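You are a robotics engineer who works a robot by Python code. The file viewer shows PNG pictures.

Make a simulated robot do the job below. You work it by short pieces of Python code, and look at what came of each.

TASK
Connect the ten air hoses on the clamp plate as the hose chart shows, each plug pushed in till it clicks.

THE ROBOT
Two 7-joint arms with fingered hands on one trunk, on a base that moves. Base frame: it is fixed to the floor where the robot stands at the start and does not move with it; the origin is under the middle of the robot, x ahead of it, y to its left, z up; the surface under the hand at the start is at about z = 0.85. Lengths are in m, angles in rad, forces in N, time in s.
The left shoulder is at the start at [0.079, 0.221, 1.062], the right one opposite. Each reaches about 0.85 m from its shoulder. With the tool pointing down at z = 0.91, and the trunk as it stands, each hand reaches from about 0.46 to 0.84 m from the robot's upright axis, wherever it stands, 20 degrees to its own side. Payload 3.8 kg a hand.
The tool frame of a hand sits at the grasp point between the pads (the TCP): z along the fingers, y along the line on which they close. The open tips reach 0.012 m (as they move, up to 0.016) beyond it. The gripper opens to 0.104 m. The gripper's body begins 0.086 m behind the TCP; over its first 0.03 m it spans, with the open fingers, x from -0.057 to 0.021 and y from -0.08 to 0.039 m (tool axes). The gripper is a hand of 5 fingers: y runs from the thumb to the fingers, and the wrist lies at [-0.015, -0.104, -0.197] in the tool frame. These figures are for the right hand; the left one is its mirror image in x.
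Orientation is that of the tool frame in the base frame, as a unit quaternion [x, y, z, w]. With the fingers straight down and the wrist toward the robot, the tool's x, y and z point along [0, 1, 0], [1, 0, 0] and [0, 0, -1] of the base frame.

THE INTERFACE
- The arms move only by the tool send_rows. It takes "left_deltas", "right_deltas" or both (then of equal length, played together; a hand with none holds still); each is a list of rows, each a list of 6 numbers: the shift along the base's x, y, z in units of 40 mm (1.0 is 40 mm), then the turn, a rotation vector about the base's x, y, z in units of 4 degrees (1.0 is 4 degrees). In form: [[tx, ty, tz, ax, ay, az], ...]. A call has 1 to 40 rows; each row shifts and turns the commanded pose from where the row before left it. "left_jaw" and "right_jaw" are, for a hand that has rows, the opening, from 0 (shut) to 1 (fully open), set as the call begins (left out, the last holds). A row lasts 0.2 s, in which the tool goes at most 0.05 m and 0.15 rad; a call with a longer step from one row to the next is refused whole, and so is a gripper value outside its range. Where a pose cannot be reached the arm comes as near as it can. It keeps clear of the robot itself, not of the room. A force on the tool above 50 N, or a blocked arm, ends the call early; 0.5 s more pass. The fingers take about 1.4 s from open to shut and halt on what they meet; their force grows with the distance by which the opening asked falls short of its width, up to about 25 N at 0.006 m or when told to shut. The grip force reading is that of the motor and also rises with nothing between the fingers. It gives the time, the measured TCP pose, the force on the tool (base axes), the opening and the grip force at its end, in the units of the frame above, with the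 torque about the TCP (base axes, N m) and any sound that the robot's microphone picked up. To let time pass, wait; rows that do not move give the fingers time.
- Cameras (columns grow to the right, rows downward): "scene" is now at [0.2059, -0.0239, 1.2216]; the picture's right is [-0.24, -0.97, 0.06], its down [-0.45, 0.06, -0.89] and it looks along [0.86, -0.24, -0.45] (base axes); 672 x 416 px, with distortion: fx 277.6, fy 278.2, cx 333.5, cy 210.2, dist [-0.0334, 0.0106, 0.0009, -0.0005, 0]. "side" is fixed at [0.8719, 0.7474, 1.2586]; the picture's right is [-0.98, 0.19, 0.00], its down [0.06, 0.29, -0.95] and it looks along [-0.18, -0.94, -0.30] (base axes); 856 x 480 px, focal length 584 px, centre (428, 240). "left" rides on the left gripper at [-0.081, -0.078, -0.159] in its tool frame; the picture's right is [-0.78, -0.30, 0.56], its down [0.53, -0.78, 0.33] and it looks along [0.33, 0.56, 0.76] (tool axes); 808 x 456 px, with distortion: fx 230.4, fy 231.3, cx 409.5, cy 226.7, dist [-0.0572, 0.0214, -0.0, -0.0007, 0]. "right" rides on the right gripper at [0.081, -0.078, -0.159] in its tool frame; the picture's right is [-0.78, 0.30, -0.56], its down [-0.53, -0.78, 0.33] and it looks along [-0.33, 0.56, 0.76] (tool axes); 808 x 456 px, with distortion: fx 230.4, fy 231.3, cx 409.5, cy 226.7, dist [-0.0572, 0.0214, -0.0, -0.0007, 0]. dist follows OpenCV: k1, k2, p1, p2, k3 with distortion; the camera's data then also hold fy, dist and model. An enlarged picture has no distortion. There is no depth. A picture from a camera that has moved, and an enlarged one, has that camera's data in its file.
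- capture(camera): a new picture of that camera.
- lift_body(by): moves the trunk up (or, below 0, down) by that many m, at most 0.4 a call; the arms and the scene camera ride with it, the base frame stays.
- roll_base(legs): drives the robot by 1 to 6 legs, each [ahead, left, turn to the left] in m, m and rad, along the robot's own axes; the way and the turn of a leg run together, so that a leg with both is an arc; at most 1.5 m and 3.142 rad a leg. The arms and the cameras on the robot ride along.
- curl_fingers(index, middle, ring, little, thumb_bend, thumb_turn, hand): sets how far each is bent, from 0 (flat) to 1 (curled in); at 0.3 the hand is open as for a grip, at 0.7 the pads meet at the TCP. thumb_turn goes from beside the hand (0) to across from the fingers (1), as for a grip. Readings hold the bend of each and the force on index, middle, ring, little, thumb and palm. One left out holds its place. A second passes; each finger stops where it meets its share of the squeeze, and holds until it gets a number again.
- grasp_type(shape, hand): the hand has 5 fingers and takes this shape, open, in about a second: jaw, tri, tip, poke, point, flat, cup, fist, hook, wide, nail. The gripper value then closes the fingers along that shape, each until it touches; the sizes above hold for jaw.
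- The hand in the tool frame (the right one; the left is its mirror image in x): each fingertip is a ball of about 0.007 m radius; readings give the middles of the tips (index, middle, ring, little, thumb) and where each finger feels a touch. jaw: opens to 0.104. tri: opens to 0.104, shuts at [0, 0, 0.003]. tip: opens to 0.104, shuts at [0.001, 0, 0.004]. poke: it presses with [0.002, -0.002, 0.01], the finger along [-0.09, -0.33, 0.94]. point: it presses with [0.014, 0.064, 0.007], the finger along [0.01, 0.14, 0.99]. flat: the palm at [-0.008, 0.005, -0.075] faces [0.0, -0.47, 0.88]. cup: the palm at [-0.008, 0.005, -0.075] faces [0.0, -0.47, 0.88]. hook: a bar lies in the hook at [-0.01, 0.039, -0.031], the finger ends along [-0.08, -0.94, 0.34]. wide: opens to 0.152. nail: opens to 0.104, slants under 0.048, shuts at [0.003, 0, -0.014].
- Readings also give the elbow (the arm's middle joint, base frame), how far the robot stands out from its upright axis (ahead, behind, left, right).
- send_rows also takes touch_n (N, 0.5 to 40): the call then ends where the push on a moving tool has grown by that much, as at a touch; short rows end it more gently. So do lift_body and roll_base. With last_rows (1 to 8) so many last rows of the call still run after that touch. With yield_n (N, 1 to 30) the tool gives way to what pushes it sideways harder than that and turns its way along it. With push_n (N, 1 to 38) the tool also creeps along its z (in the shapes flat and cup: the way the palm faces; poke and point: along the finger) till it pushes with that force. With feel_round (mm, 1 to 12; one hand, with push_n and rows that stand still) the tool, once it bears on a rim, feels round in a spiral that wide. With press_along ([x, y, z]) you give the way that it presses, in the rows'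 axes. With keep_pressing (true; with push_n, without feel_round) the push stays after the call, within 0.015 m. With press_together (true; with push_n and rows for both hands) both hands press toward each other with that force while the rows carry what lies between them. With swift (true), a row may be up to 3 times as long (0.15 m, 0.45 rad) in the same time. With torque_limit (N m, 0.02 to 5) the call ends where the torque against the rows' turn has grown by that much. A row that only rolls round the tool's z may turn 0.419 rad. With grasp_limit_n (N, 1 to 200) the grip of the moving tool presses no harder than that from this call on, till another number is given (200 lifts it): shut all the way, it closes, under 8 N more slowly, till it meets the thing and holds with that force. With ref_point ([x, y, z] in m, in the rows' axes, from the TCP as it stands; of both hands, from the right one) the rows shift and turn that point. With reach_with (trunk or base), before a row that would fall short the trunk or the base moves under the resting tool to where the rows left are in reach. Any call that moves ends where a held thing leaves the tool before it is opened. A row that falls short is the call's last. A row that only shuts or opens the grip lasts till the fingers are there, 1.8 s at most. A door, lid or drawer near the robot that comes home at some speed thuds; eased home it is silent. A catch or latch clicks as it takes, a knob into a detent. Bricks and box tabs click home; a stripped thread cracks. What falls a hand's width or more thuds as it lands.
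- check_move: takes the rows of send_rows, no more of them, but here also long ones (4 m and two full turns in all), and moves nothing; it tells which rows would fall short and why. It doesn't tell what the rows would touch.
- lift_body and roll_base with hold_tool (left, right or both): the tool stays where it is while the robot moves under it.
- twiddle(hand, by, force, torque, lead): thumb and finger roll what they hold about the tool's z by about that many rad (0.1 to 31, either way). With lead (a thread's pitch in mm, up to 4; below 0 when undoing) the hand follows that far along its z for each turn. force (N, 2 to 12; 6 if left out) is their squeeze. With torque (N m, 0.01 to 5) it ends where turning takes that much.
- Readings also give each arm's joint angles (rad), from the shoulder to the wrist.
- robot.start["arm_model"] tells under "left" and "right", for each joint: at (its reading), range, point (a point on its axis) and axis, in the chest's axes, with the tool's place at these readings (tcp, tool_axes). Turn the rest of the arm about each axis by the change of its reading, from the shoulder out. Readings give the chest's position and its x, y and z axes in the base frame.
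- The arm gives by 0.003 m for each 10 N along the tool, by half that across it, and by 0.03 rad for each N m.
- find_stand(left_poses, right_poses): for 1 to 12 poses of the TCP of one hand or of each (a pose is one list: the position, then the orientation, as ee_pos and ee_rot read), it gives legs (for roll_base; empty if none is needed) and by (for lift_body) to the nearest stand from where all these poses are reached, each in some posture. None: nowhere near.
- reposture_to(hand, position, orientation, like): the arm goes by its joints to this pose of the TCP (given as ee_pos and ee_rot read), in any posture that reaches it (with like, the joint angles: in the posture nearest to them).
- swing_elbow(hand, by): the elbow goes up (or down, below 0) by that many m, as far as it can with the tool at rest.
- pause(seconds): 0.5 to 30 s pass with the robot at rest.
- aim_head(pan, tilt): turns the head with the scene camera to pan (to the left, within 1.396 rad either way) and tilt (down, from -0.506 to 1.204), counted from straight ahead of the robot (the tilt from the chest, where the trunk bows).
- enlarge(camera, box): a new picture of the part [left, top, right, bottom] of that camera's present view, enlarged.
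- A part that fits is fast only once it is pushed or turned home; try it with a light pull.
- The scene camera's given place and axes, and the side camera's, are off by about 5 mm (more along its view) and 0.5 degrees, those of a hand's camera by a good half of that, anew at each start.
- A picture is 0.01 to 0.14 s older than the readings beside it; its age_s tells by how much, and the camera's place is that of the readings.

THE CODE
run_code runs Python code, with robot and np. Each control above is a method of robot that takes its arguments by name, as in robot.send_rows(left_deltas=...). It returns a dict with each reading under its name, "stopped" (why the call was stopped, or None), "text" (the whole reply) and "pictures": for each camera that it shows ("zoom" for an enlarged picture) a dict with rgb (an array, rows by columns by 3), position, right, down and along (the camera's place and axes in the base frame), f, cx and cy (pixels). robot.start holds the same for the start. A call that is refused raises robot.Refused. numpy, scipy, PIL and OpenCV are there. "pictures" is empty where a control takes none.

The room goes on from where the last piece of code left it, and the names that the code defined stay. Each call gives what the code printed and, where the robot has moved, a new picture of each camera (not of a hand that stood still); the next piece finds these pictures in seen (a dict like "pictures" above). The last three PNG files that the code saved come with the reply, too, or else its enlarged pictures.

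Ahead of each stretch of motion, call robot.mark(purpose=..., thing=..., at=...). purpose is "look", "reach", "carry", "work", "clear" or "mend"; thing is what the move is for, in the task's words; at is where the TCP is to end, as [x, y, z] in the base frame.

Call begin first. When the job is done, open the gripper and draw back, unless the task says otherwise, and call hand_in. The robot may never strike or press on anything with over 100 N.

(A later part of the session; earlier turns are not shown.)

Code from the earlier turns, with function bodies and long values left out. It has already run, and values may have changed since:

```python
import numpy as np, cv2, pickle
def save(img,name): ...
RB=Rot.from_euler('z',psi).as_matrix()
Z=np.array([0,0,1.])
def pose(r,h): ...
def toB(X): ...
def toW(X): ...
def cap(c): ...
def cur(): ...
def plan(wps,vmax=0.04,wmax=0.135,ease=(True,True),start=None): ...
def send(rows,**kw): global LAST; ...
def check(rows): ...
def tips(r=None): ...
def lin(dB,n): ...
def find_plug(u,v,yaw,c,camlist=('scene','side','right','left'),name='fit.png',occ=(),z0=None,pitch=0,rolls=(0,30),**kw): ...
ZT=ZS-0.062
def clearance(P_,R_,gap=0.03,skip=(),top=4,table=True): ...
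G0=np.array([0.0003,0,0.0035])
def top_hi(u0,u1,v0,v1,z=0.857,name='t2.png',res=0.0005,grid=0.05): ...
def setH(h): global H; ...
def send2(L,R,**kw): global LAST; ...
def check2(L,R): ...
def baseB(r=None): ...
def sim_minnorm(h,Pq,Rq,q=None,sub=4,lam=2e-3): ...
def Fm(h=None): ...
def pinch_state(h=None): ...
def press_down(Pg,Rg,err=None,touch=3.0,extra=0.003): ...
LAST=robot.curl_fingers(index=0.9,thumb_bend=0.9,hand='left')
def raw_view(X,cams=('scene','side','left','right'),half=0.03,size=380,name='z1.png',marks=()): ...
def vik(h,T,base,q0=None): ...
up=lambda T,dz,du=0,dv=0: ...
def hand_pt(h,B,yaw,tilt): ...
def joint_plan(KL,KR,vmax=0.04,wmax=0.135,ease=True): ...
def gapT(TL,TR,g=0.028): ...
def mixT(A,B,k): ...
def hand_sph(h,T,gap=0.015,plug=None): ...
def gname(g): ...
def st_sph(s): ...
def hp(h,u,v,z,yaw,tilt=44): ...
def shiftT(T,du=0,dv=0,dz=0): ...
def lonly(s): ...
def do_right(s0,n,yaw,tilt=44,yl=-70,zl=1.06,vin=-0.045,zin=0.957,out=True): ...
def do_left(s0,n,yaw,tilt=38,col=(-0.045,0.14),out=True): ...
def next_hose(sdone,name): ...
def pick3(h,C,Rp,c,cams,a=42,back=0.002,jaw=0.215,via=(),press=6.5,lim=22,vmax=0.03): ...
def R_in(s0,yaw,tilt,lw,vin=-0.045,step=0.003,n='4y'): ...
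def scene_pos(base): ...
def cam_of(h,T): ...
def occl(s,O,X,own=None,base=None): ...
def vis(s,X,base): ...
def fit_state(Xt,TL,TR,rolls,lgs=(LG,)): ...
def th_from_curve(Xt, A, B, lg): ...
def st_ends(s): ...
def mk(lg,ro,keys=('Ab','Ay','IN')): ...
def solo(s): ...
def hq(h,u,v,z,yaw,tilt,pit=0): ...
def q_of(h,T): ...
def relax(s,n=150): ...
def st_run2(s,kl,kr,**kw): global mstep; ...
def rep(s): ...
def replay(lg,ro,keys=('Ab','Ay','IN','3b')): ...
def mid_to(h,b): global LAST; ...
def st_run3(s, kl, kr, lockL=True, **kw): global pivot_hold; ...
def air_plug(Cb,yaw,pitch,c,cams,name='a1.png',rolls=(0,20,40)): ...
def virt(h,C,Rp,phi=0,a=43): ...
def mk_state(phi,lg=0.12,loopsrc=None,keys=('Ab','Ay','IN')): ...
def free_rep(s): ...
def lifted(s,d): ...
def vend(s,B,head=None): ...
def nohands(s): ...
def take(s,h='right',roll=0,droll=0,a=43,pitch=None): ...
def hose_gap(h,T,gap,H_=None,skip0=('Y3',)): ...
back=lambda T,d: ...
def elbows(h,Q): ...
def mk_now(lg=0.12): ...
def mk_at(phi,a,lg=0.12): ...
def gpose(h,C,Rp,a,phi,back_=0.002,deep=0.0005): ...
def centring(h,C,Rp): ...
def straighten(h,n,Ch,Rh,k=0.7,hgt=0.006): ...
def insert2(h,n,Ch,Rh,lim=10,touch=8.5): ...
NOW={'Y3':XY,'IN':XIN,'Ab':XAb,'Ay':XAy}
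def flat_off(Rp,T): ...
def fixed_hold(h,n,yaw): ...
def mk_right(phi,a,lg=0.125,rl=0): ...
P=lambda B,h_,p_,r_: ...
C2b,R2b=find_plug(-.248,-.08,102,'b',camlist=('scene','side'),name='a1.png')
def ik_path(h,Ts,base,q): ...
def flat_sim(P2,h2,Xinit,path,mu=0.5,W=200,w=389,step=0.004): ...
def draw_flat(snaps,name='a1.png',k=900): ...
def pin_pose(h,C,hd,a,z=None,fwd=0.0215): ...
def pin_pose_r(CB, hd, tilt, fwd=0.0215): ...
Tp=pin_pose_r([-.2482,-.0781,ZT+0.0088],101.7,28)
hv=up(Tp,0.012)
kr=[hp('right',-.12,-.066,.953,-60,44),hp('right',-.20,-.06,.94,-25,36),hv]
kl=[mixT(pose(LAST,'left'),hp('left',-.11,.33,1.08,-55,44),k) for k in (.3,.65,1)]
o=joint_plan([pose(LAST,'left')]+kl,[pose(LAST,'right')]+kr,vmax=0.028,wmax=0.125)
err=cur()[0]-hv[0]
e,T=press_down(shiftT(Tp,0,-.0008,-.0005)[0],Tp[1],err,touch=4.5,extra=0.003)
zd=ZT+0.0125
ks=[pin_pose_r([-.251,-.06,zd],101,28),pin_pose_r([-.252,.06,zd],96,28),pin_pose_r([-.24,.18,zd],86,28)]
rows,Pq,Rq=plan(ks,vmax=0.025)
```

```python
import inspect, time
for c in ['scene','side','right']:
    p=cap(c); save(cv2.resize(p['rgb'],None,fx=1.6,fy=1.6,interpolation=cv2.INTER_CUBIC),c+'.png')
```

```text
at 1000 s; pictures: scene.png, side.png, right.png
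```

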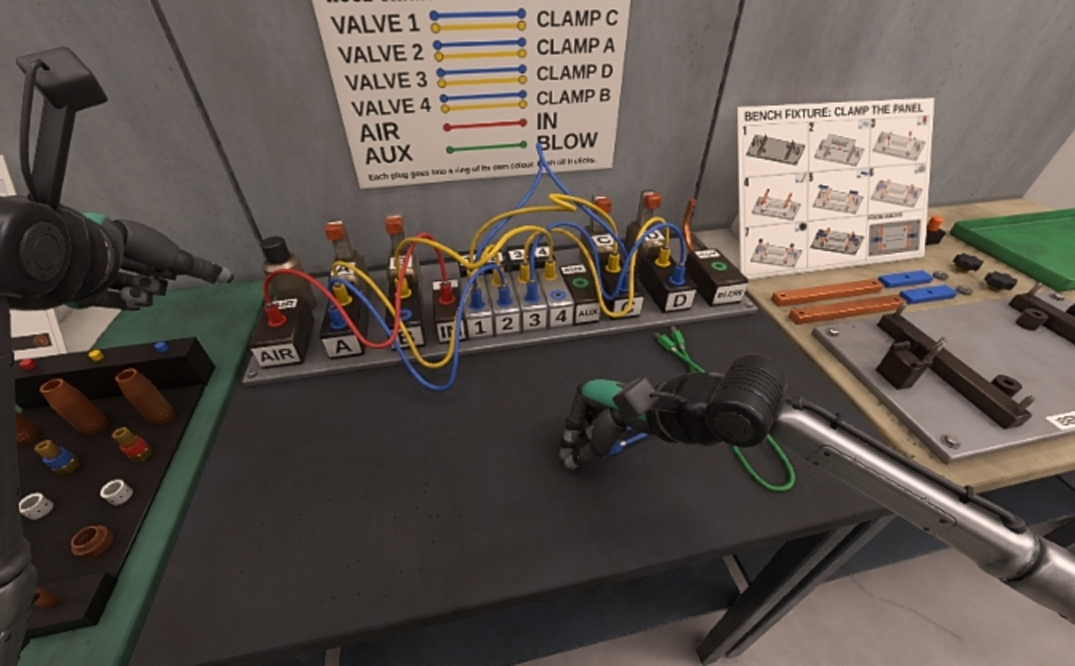

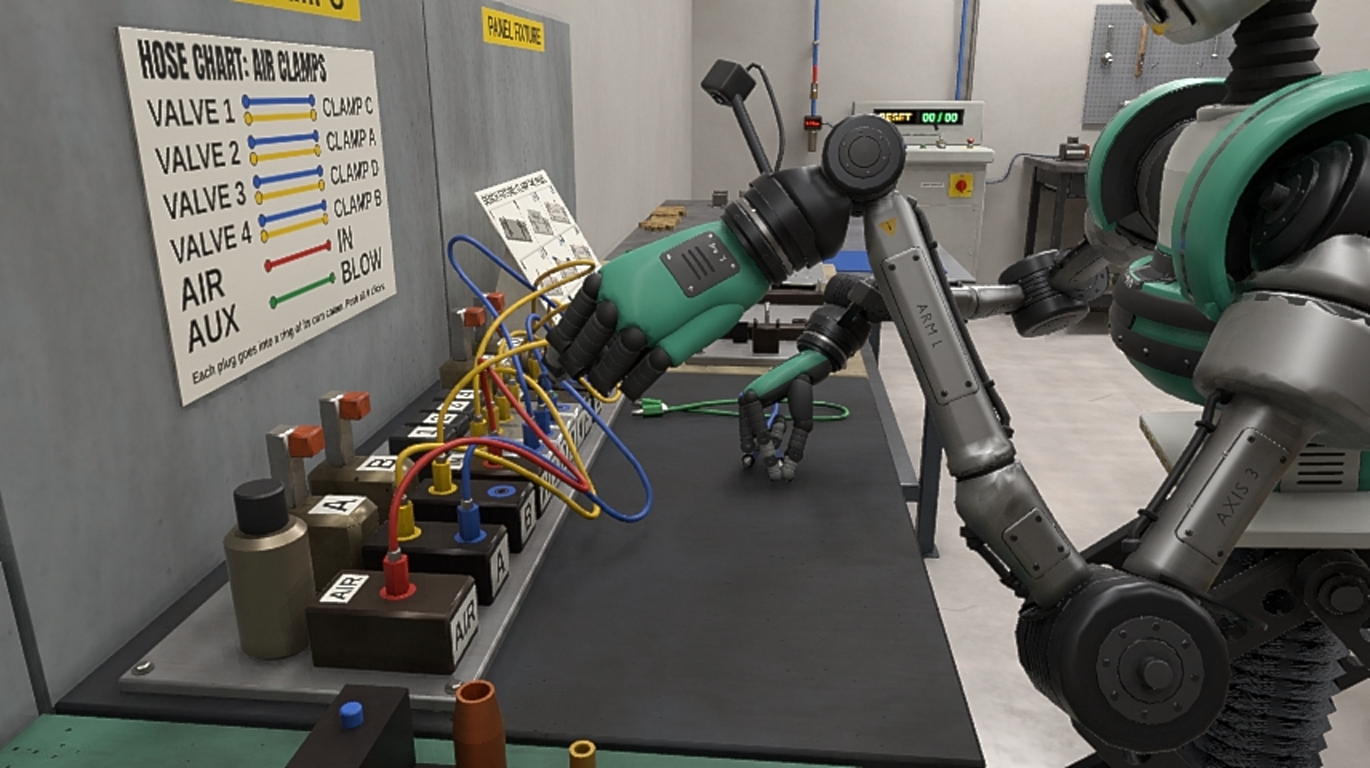

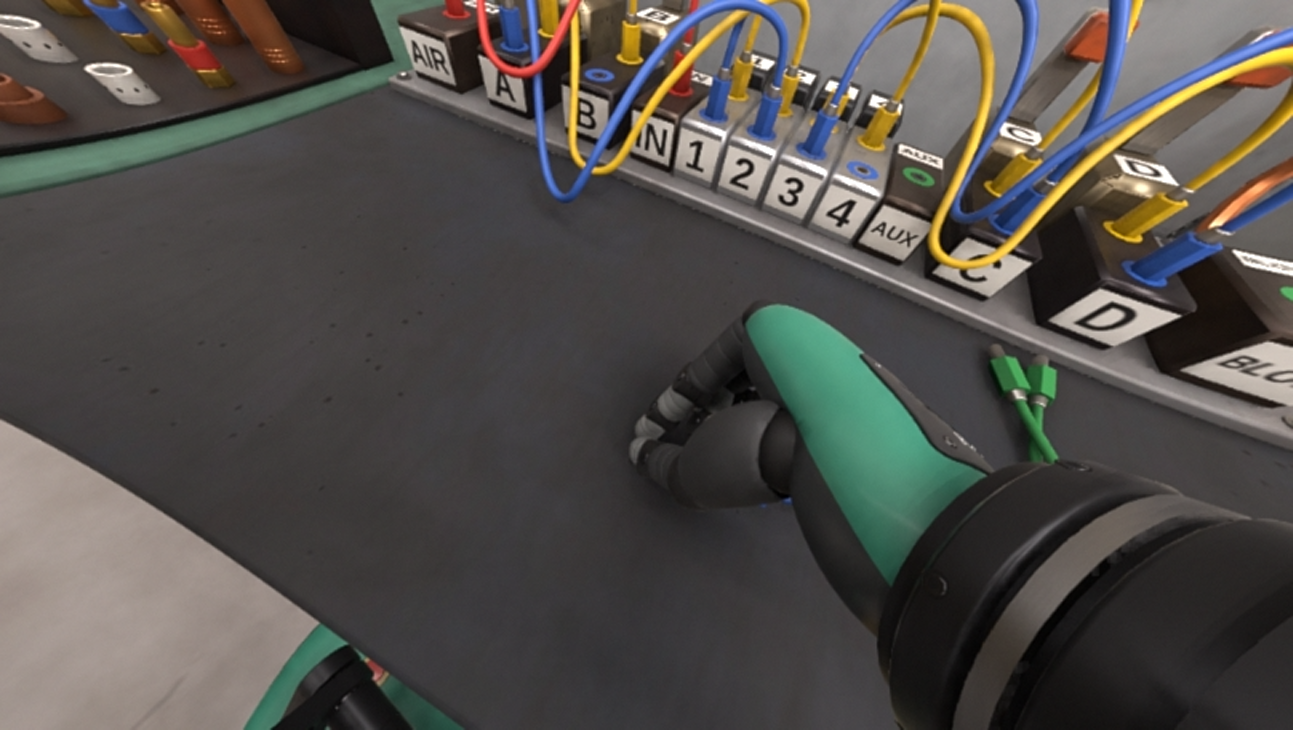

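```python
raw_view(toW([-.24,-.08,ZT+.008]),half=0.06,size=450,cams=('scene','side','left'))
print(LAST['text'])
```

```text
t: 999.8
left_ee_pos: [0.8241, 0.1307, 1.0806]
left_ee_rot: [0.402, 0.836, -0.164, 0.336]
left_wrist_force: [0.3, -0.5, -0.5]
left_ft_torque: [0.04, 0.01, 0.03]
left_finger_gap: 0.0245
left_grip_force: 0.0
left_shape: tip
left_bend: [0.6, 0.93, 0.95, 0.96, 0.61, 1.0]
left_finger forces: [0.0, 0.0, 0.1, 0.0, 0.0, 0.1]
left_fingertips: [[0.0, 0.0186, 0.004], [0.0091, -0.0038, -0.0476], [0.0249, -0.0065, -0.0549], [0.0363, -0.0079, -0.0609], [-0.0004, -0.0179, 0.0025]]
left_joint angles: [0.51, 0.417, 0.04, 2.311, 0.089, -1.808, 1.424]
left_elbow: [0.5284, 0.315, 0.9431]
right_ee_pos: [0.5931, -0.1599, 0.8649]
right_ee_rot: [0.726, 0.643, 0.182, -0.162]
right_wrist_force: [-0.2, -0.5, 0.9]
right_ft_torque: [0.04, 0.0, 0.0]
right_finger_gap: 0.0
right_grip_force: 3.5
right_shape: tip
right_bend: [0.68, 0.93, 0.95, 0.96, 0.7, 1.0]
right_finger forces: [0.0, 0.1, 0.0, 0.0, 0.0, 0.0]
right_fingertips: [[0.0009, 0.0052, 0.0031], [-0.009, -0.0036, -0.0474], [-0.0253, -0.0071, -0.0549], [-0.0361, -0.0079, -0.0624], [0.0002, -0.0084, 0.0027]]
right_joint angles: [0.522, 0.881, -0.726, 2.115, 0.932, -0.939, 0.73]
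right_elbow: [0.1756, -0.3718, 0.9991]
right joints allow a turn about the tool's z of: [2.269, -3.491]
trunk travel left (down, up): [-0.25, 0.206]
robot x, y, heading: [0.2272, 0.0835, -0.438]
stands out: [0.543, 0.35, 0.407, 0.513]
chest position: [0.2287, 0.0817, 1.1787]
chest axes: [[0.8997, -0.4218, -0.1124], [0.4246, 0.9054, 0.0008], [0.1014, -0.0485, 0.9937]]
head pan, tilt: [-0.052, 0.599]
stops so far: 1, the hardest at 54 N
stopped in row 5 (right hand): the held thing left the tool; the commanded pose is now the measured one
at 1000 s; pictures: z1.png
```

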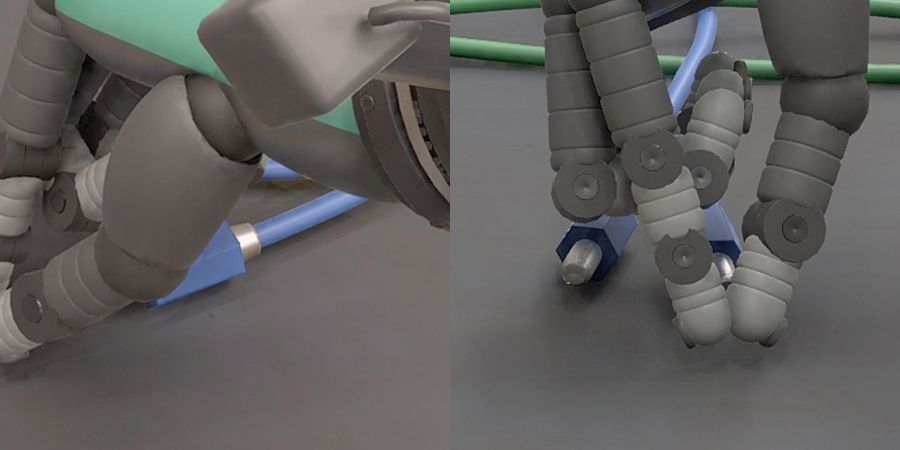

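```python
C2_,R2_=find_plug(-.249,-.072,102,'b',camlist=('scene','side'),name='a1.png')
C1_,R1_=find_plug(-.219,-.0735,81,'b',camlist=('scene','side'),name='a2.png')
top_hi(-.39,0.0,-.41,.3,res=0.0006)
```

```text
plug [-0.2472 -0.0741  0.8568] yaw 100.3 pitch -0.5 roll 6.2 [28, 23] [-0.   0.1 -0.1 -0.1] 0.59
plug [-0.219  -0.067   0.8568] yaw 77.3 pitch -4.1 roll 3.2 [10, 29] [ 0.   0.1 -0.1 -0.1] 0.54
at 1000 s; pictures: a1.png, a2.png, t2.png
```

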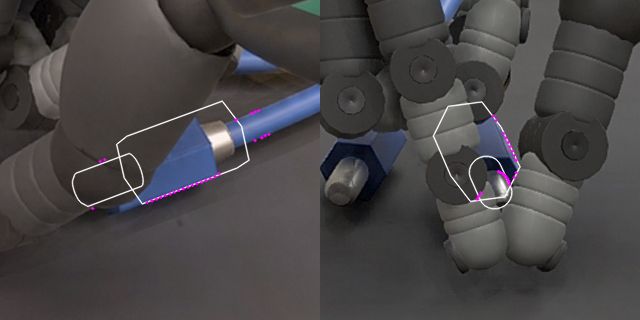

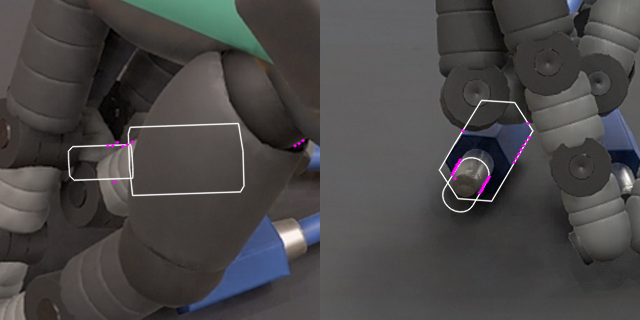

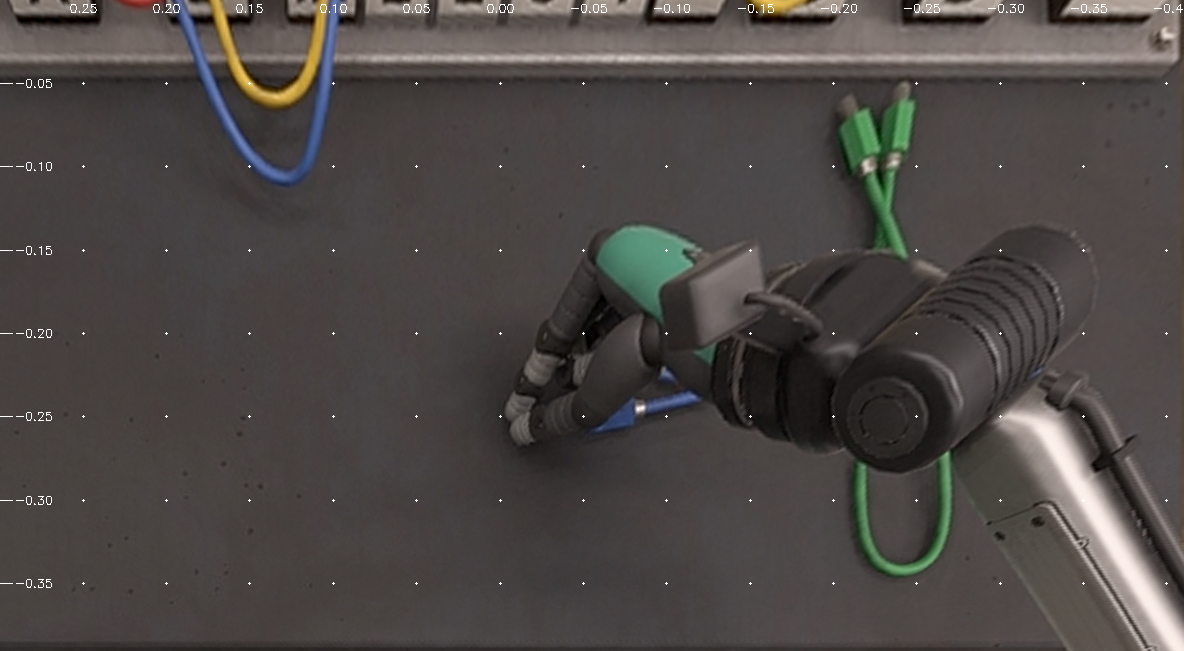

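```python
C2_,R2_=find_plug(-.2487,-.0685,100.5,'b',camlist=('scene','side'),name='a1.png',rngs=(2,1.5,1.2,1.0),rolls=(0,))
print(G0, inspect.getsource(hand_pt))
setH('right'); print(toB(tips()).round(4))
CB2=np.array([-.2487,-.0685,ZT+.0092]); hd2=100.5
def PR(u,v,z,hd,tilt=28): return pin_pose_r([u,v,z],hd,tilt,0.0)
off=-0.001
g=pin_pose_r(CB2+[off,0,0],hd2,28,0.002); hv=pin_pose_r(CB2+[off,0,0.006],hd2,28,0.003)
print(clearance(*g,gap=0.022))
S=hand_sph('right',g,0.022); b=toB(S[:,:3]); o=np.argsort(b[:,2]-S[:,3])[:12]
for i in o: print(gname(S[i,4]),b[i].round(4),round(S[i,3],4),round(b[i,2]-S[i,3]-ZT,4))
path=[PR(-.25,.05,ZT+.013,92),PR(-.24,.19,ZT+.013,86),PR(-.17,.15,ZT+.035,45),PR(-.11,.03,ZT+.035,5),PR(-.11,-.09,ZT+.012,-15)]
rows,Pq,Rq=plan(path,start=g); rows0,_,_=plan([g]); check(rows0+rows)
q=sim_minnorm('right',Pq,Rq); print(q[::3].round(2))
print([clearance(P_,R_,0.015,top=1)[0] for P_,R_ in zip(Pq[::2],Rq[::2])])
print([gapT(pose(LAST,'left'),(P_,R_)) for P_,R_ in zip(Pq[::2],Rq[::2])])
```

```text
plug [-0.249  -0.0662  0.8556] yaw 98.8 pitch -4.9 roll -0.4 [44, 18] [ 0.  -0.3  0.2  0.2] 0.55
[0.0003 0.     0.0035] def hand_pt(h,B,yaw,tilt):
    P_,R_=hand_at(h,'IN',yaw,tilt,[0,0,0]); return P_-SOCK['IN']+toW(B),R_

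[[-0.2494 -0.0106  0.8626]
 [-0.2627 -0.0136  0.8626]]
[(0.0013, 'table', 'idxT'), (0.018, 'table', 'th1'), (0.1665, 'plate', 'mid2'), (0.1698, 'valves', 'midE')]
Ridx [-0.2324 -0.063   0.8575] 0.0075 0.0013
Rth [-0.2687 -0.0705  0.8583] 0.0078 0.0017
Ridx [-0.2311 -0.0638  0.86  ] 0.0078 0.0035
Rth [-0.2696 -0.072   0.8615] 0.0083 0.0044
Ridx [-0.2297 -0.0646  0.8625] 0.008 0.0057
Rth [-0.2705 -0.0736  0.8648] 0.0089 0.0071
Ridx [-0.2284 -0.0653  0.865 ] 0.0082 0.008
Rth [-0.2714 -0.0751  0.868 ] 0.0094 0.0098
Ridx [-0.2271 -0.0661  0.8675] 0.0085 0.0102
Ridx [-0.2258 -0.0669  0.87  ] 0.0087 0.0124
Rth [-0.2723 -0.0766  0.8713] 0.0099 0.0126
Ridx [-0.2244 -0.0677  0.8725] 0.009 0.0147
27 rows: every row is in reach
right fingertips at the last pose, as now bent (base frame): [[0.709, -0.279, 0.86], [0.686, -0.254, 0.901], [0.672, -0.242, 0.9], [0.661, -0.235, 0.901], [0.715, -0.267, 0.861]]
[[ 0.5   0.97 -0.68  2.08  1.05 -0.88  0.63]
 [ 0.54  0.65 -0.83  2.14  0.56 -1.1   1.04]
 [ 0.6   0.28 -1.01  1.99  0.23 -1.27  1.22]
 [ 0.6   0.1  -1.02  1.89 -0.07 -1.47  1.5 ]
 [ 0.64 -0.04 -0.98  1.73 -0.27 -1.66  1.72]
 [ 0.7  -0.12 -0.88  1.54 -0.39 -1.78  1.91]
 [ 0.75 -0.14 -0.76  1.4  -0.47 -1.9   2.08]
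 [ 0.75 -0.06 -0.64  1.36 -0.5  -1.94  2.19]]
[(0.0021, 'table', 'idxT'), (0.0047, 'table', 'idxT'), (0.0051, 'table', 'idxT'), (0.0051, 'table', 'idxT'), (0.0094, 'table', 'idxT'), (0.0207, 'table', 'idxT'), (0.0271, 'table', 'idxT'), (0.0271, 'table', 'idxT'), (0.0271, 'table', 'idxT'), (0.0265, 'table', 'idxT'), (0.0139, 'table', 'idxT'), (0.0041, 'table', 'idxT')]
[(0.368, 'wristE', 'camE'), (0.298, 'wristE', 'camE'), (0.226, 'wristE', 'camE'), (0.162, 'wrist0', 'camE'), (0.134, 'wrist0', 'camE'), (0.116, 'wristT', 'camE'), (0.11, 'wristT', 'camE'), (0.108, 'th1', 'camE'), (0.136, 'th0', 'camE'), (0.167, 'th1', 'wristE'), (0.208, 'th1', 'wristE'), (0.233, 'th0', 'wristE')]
at 1000 s; pictures: scene, side, a1.png
```

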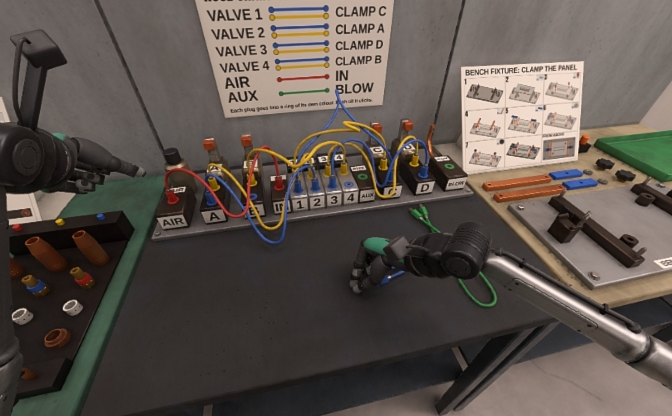

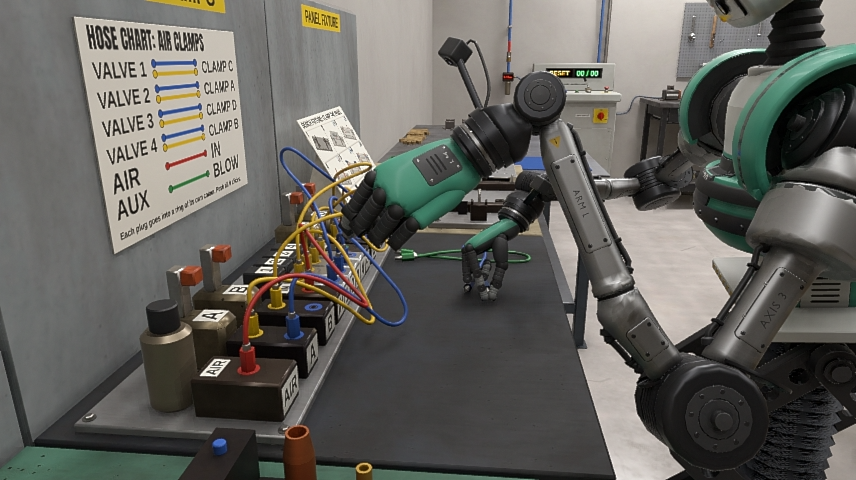

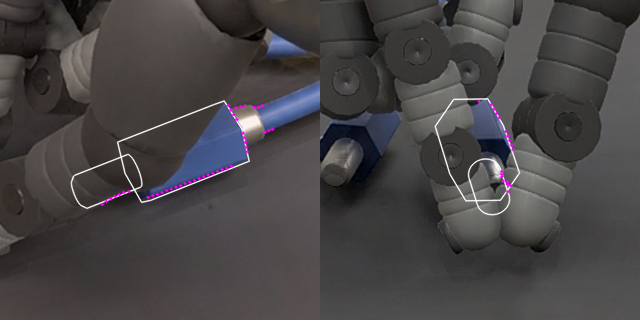

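```python
CB2=np.array([-.2492,-.067,ZT+.0092]); hd2=100
g=pin_pose_r(CB2+[off,0,0],hd2,28,0.002); hv=pin_pose_r(CB2+[off,0,0.006],hd2,28,0.002)
robot.mark(purpose='mend',thing='blue hose plug for valve 4',at=g[0].tolist())
setH('right')
w1=pin_pose_r(CB2+[off,0,0.012],hd2,28,0.035)
rows,Pq,Rq=plan([w1,hv],vmax=0.014); print(len(rows))
send(rows+[[0]*6],jaw=0.2,grasp_limit_n=200)
print(toB(tips()).round(4), (cur()[0]-hv[0])@RB)
raw_view(toW([-.24,-.067,ZT+.008]),half=0.04,size=450,cams=('scene','side'))
```

```text
6
t 1001.5 stop: None | tcpB [-0.2474 -0.0667  0.8678] F [-0.1 -0.6  0.5] gap 0.021 ff [0.1, 0.0, 0.0, 0.0, 0.0, 0.1] q [ 0.5   1.01 -0.65  2.07  1.14 -0.87  0.56] []
[[-0.2316 -0.0625  0.8644]
 [-0.2655 -0.0682  0.8657]] [0.0028 0.0002 0.0009]
at 1002 s; pictures: scene, right, side, z1.png
```

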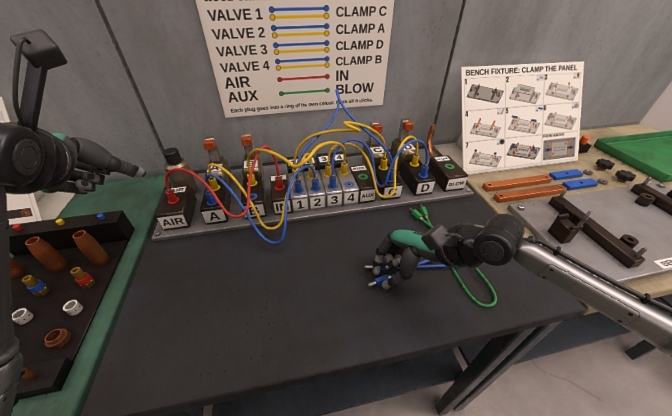

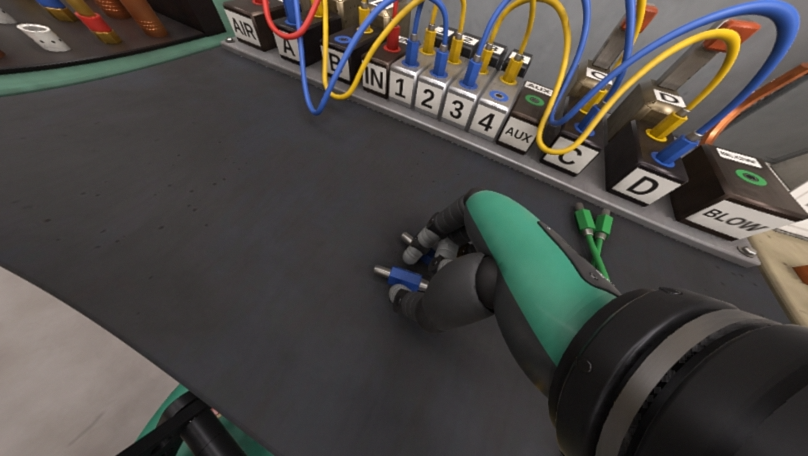

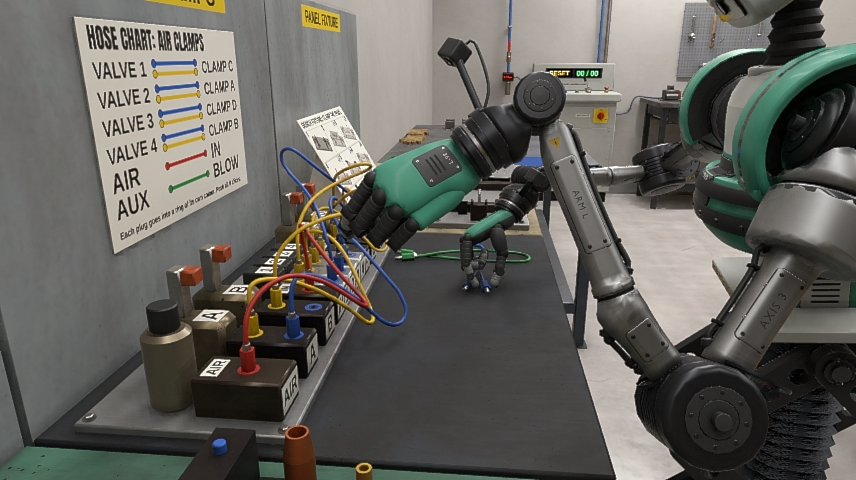

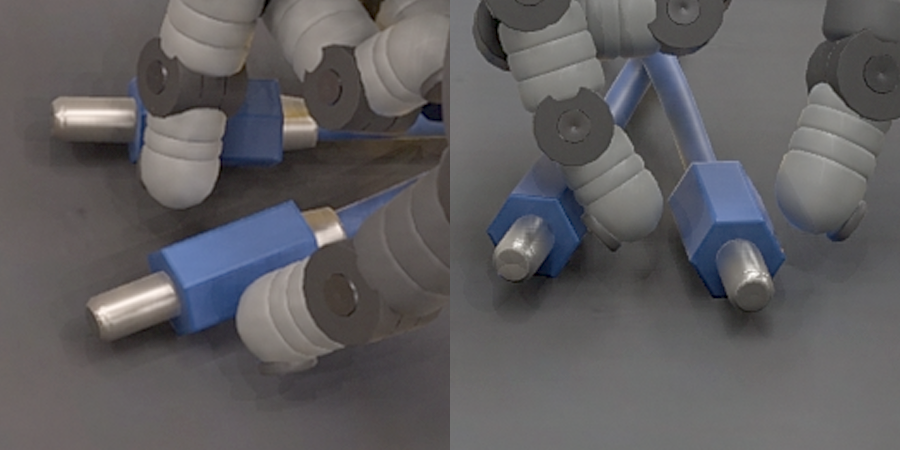

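```python
C2_,R2_=find_plug(-.2492,-.067,100,'b',camlist=('scene','side','right'),name='a1.png',rngs=(3,2,1.5,1.2,1.0),rolls=(0,))
b=toB(C2_); d=R2_[:,2]@RB; hd2=np.degrees(np.arctan2(d[1],d[0]))
err=cur()[0]-hv[0]
g=pin_pose_r([b[0]-0.0008,b[1],ZT+.0087],100,28,0.001)
e,T=press_down(g[0],g[1],err,touch=5.0,extra=0.005)
print(Fm())
raw_view(toW([-.24,-.067,ZT+.008]),half=0.04,size=450,cams=('scene','side','right'))
```

```text
plug [-0.2489 -0.0656  0.8569] yaw 99.8 pitch -2.0 roll 0.3 [57, 50, 60] [ 0.1  0.1  0.1 -0.  -0.  -0.2] 0.39
t 1002.9 stop: stopped in row 4 (right hand): the force on the tool changed by as much as was asked; the commanded pose now lies on the row's line, as far along as the tool got | tcpB [-0.2498 -0.0673  0.8633] F [0.7 0.8 1.7] gap 0.019 ff [0.2, 0.0, 0.1, 0.0, 2.4, 0.0] q [ 0.49  1.01 -0.66  2.06  1.14 -0.85  0.55] []
  off [-0.0003 -0.0008  0.0029] tips [[-0.234, -0.0629, 0.8601], [-0.2681, -0.0681, 0.8614]]
[0.6954 0.8285 1.7   ]
at 1003 s; pictures: scene, right, side, a1.png, z1.png
```

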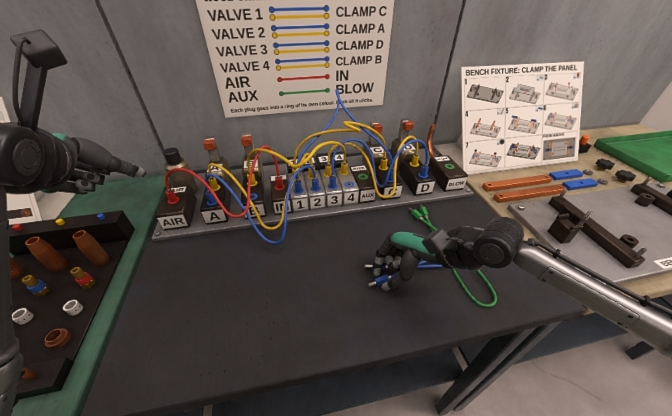

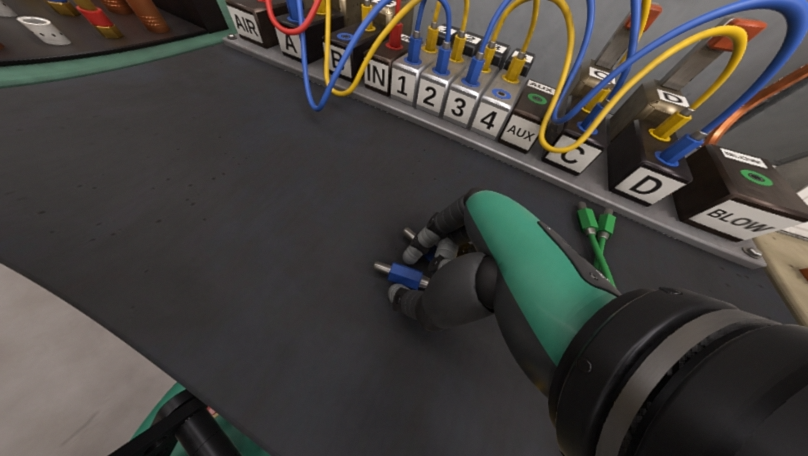

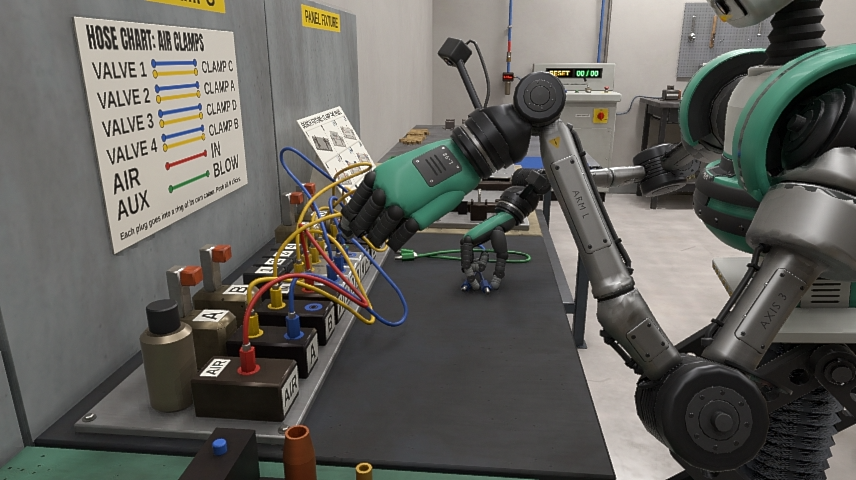

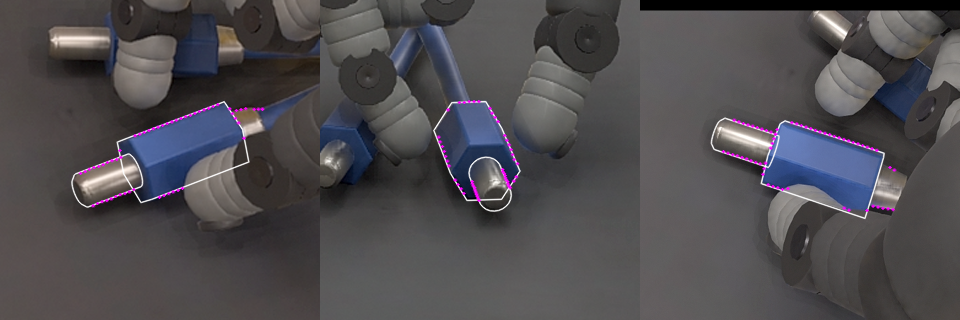

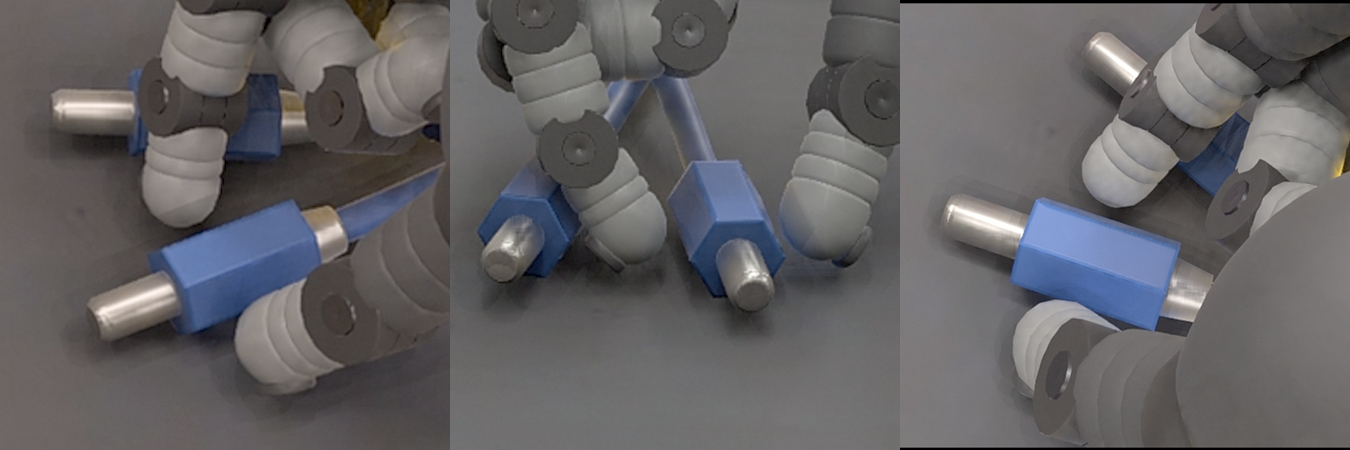

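```python
for tl in (28,34,38,42,46):
    g=pin_pose_r([b[0]-0.0008,b[1],ZT+.0095],100,tl,0.001); S=hand_sph('right',g,0.015); bb=toB(S[:,:3]); hgt=bb[:,2]-S[:,3]-ZT
    far=np.linalg.norm(bb-np.array([b[0],b[1],ZT+.009]),axis=1)>0.033; i=np.argmin(np.where(far,hgt,9)); q,er,mg,el=vik('right',g,tuple(baseB()) if False else (baseB()[0],baseB()[1],baseB()[2],0.10)) if False else (0,0,0,0)
    print(tl,gname(S[i,4]),bb[i].round(3),round(hgt[i],4))
print(LAST['text'])
```

```text
28 Rlit [-0.221 -0.125  0.878] 0.0212
34 Rlit [-0.221 -0.126  0.871] 0.0144
38 Rlit [-0.221 -0.127  0.867] 0.0098
42 Rlit [-0.22  -0.127  0.862] 0.0051
46 Rlit [-0.22  -0.127  0.857] 0.0005
t: 1002.9
left_ee_pos: [0.8238, 0.1316, 1.0803]
left_ee_rot: [0.401, 0.836, -0.164, 0.336]
left_wrist_force: [-1.1, -0.1, 0.2]
left_ft_torque: [-0.02, 0.0, -0.02]
left_finger_gap: 0.0245
left_grip_force: 0.1
left_shape: tip
left_bend: [0.6, 0.93, 0.95, 0.96, 0.61, 1.0]
left_finger forces: [0.1, 0.1, 0.0, 0.0, 0.0, 0.0]
left_fingertips: [[0.0, 0.0186, 0.004], [0.0091, -0.0038, -0.0476], [0.0249, -0.0065, -0.0549], [0.0363, -0.0079, -0.0609], [-0.0004, -0.0179, 0.0025]]
left_joint angles: [0.51, 0.417, 0.04, 2.311, 0.089, -1.808, 1.424]
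left_elbow: [0.5284, 0.315, 0.9431]
right_ee_pos: [0.5823, -0.2126, 0.8633]
right_ee_rot: [0.719, 0.651, 0.181, -0.16]
right_wrist_force: [0.9, 0.6, 1.7]
right_ft_torque: [0.01, 0.07, -0.01]
right_finger_gap: 0.019
right_grip_force: 0.1
right_shape: tip
right_bend: [0.61, 0.93, 0.95, 0.96, 0.63, 1.0]
right_finger forces: [0.2, 0.0, 0.1, 0.0, 2.4, 0.0]
right_fingertips: [[-0.0003, 0.0163, 0.0036], [-0.0089, -0.0029, -0.0473], [-0.0253, -0.0071, -0.0549], [-0.0361, -0.0079, -0.0624], [0.0014, -0.0182, 0.0028]]
right_touch: [-, -, -, -, [-0.0052, -0.02, 0.0119]]
right_joint angles: [0.489, 1.009, -0.658, 2.063, 1.138, -0.853, 0.545]
right_elbow: [0.1495, -0.3856, 1.0247]
right joints allow a turn about the tool's z of: [2.443, -3.316]
trunk travel left (down, up): [-0.25, 0.206]
robot x, y, heading: [0.2273, 0.0836, -0.438]
stands out: [0.543, 0.35, 0.408, 0.538]
chest position: [0.23, 0.0825, 1.1787]
chest axes: [[0.8996, -0.4219, -0.1125], [0.4246, 0.9054, 0.0], [0.1019, -0.0478, 0.9937]]
head pan, tilt: [-0.052, 0.599]
stops so far: 1, the hardest at 54 N
stopped in row 4 (right hand): the force on the tool changed by as much as was asked; the commanded pose now lies on the row's line, as far along as the tool got
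at 1003 s; pictures: none, as the robot has not moved
```

```python
F=Fm(); r=send(lin([0.001,0.0,-0.0026],1)+[[0]*6]*5,jaw=0.0,grasp_limit_n=14); pinch_state(); print(toB(tips()).round(4).tolist(),LAST.get('right_touch'))
raw_view(toW([-.245,-.067,ZT+.008]),half=0.03,size=450,cams=('scene','side','right'))
```

```text
t 1004.4 stop: None | tcpB [-0.2489 -0.0662  0.863 ] F [-1.3 -1.   6.5] gap 0.0123 ff [5.3, 0.0, 0.1, 0.0, 9.2, 0.0] q [ 0.49  1.   -0.66  2.06  1.13 -0.85  0.55] []
   right pinch: tips dx 0.0004 dy 0.0256 dz 0.0004 force 5.3 9.2
[[-0.2379, -0.0612, 0.8603], [-0.2629, -0.0663, 0.8603]] [[-0.0003, 0.0081, 0.0068], None, None, None, [-0.0003, -0.0108, 0.0077]]
at 1004 s; pictures: scene, right, side, z1.png
```

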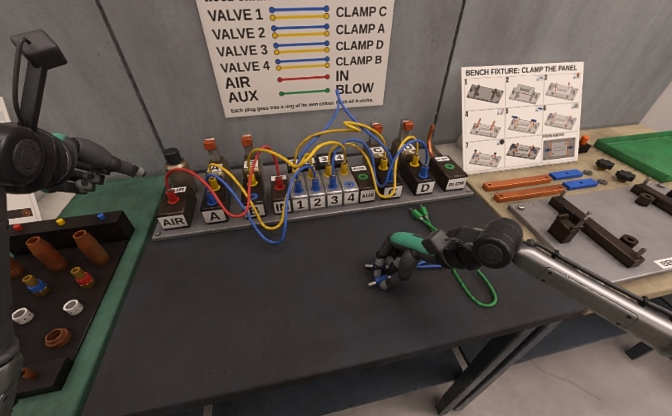

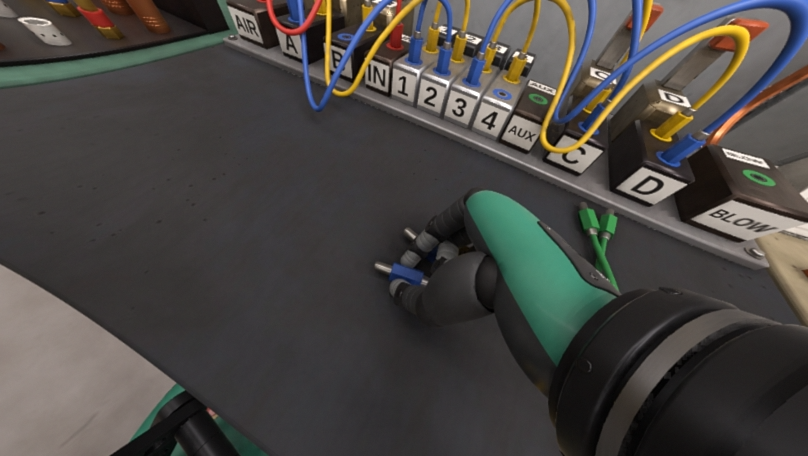

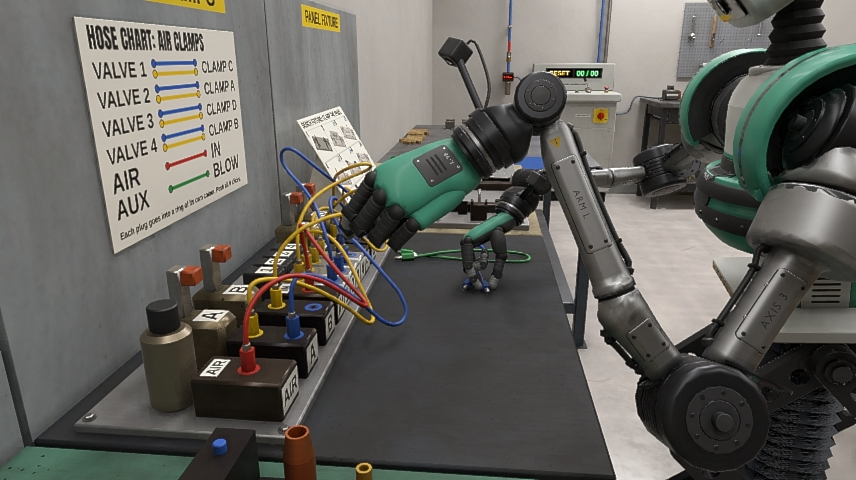

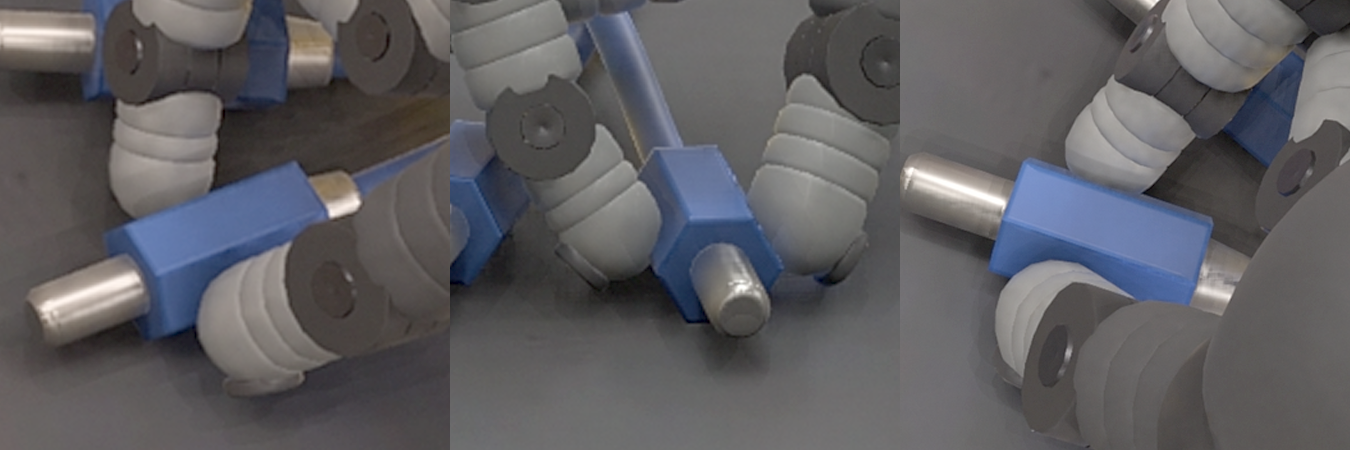

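```python
P_,R_=cur(); gB=toB(P_+R_@G0); print(gB.round(4))
zz=gB[2]+0.0022
path=[PR(gB[0]-0.002,gB[1]+0.012,zz,100),PR(-.255,.05,zz,93),PR(-.24,.19,zz,86)]
robot.mark(purpose='carry',thing='blue hose for valve 4 and clamp B',at=path[-1][0].tolist())
st=(P_-Z*0.0018,R_)
rows,Pq,Rq=plan(path,vmax=0.022,start=st); print(len(rows))
rows=[[0,0,0.0026/0.04,0,0,0]]+rows
rows[1][2]-=0.0013/0.04; rows[2][2]-=0.0013/0.04
send(rows,jaw=0.0,grasp_limit_n=10); pinch_state(); print(toB(tips()).round(4).tolist())
top_hi(-.39,0.0,-.41,.3,res=0.0006)
```

```text
[-0.2493 -0.0643  0.86  ]
14
t 1007.8 stop: None | tcpB [-0.2392  0.187   0.8642] F [ 0.2 -2.   2.6] gap 0.0119 ff [4.4, 0.0, 0.0, 0.1, 4.4, 0.0] q [ 0.59  0.22 -1.01  1.95  0.18 -1.29  1.24] []
   right pinch: tips dx -0.0001 dy 0.0242 dz -0.0015 force 4.4 4.4
[[-0.2283, 0.1875, 0.863], [-0.2524, 0.1899, 0.8618]]
at 1008 s; pictures: scene, right, side, t2.png
```

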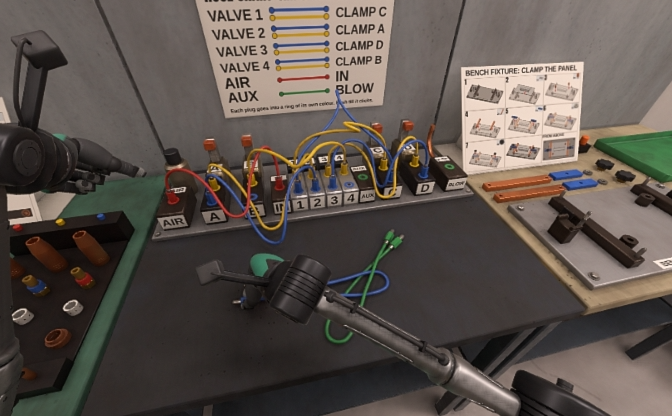

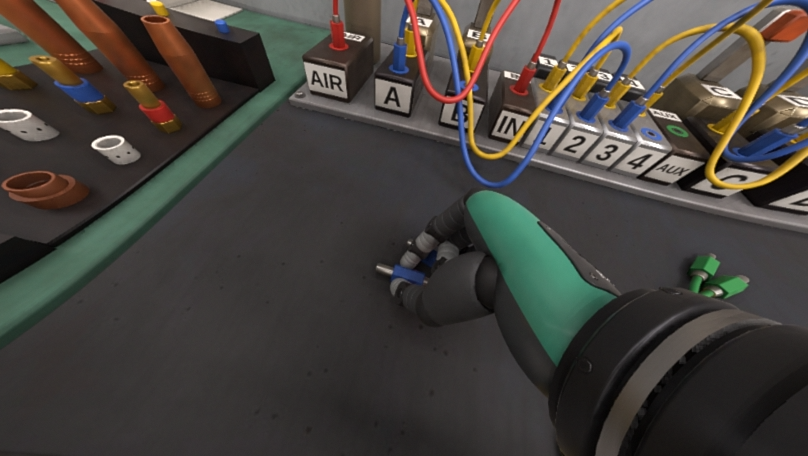

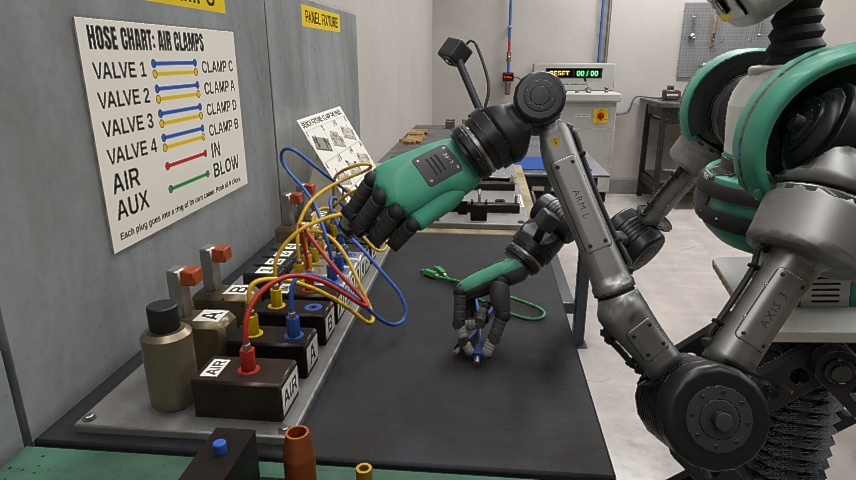

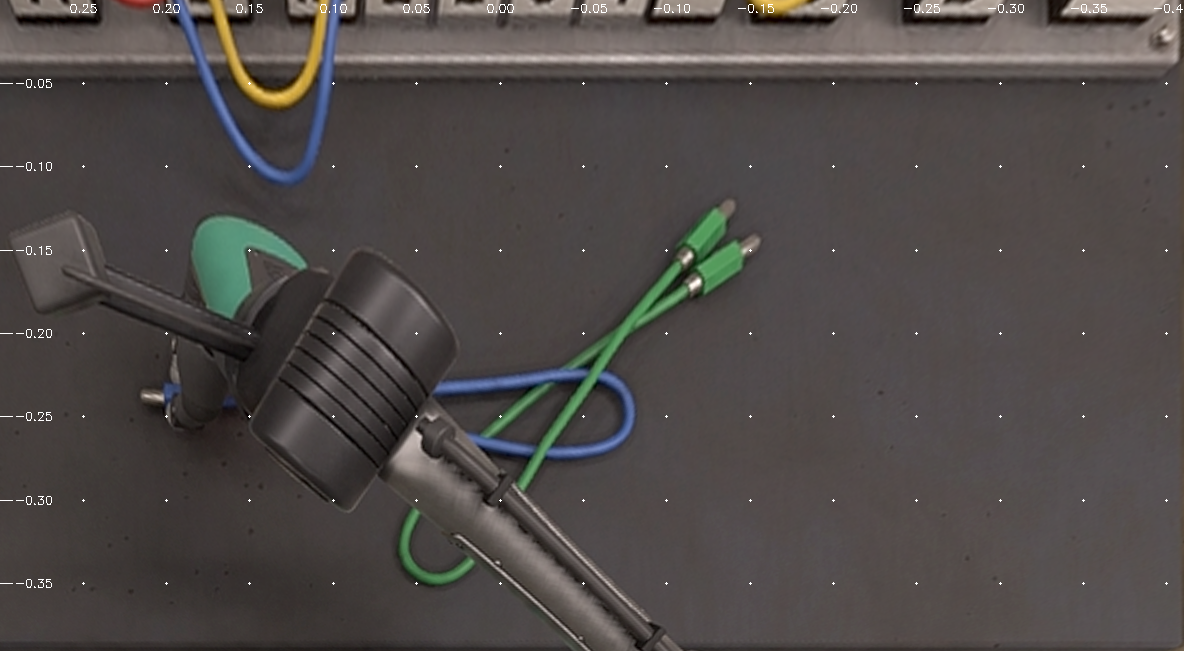

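```python
top_hi(-.37,-.10,-.18,.09,res=0.0003,name='t2.png')
Ca,Ra=find_plug(-.137,-.123,-38,'g',camlist=('scene','side','right'),name='a1.png')
Cb_,Rb_=find_plug(-.16,-.133,-57,'g',camlist=('scene','side','right'),name='a2.png')
```

```text
plug [-0.1438 -0.121   0.8559] yaw -41.1 pitch -0.3 roll -2.0 [65, 43, 104] [-0.6 -0.   0.  -0.2  0.3  0.2] 0.52
plug [-0.162  -0.1299  0.8566] yaw -57.4 pitch 4.2 roll 0.6 [72, 36, 115] [-0.8 -0.   0.3 -0.3  0.4  0.3] 0.57
at 1008 s; pictures: t2.png, a1.png, a2.png
```

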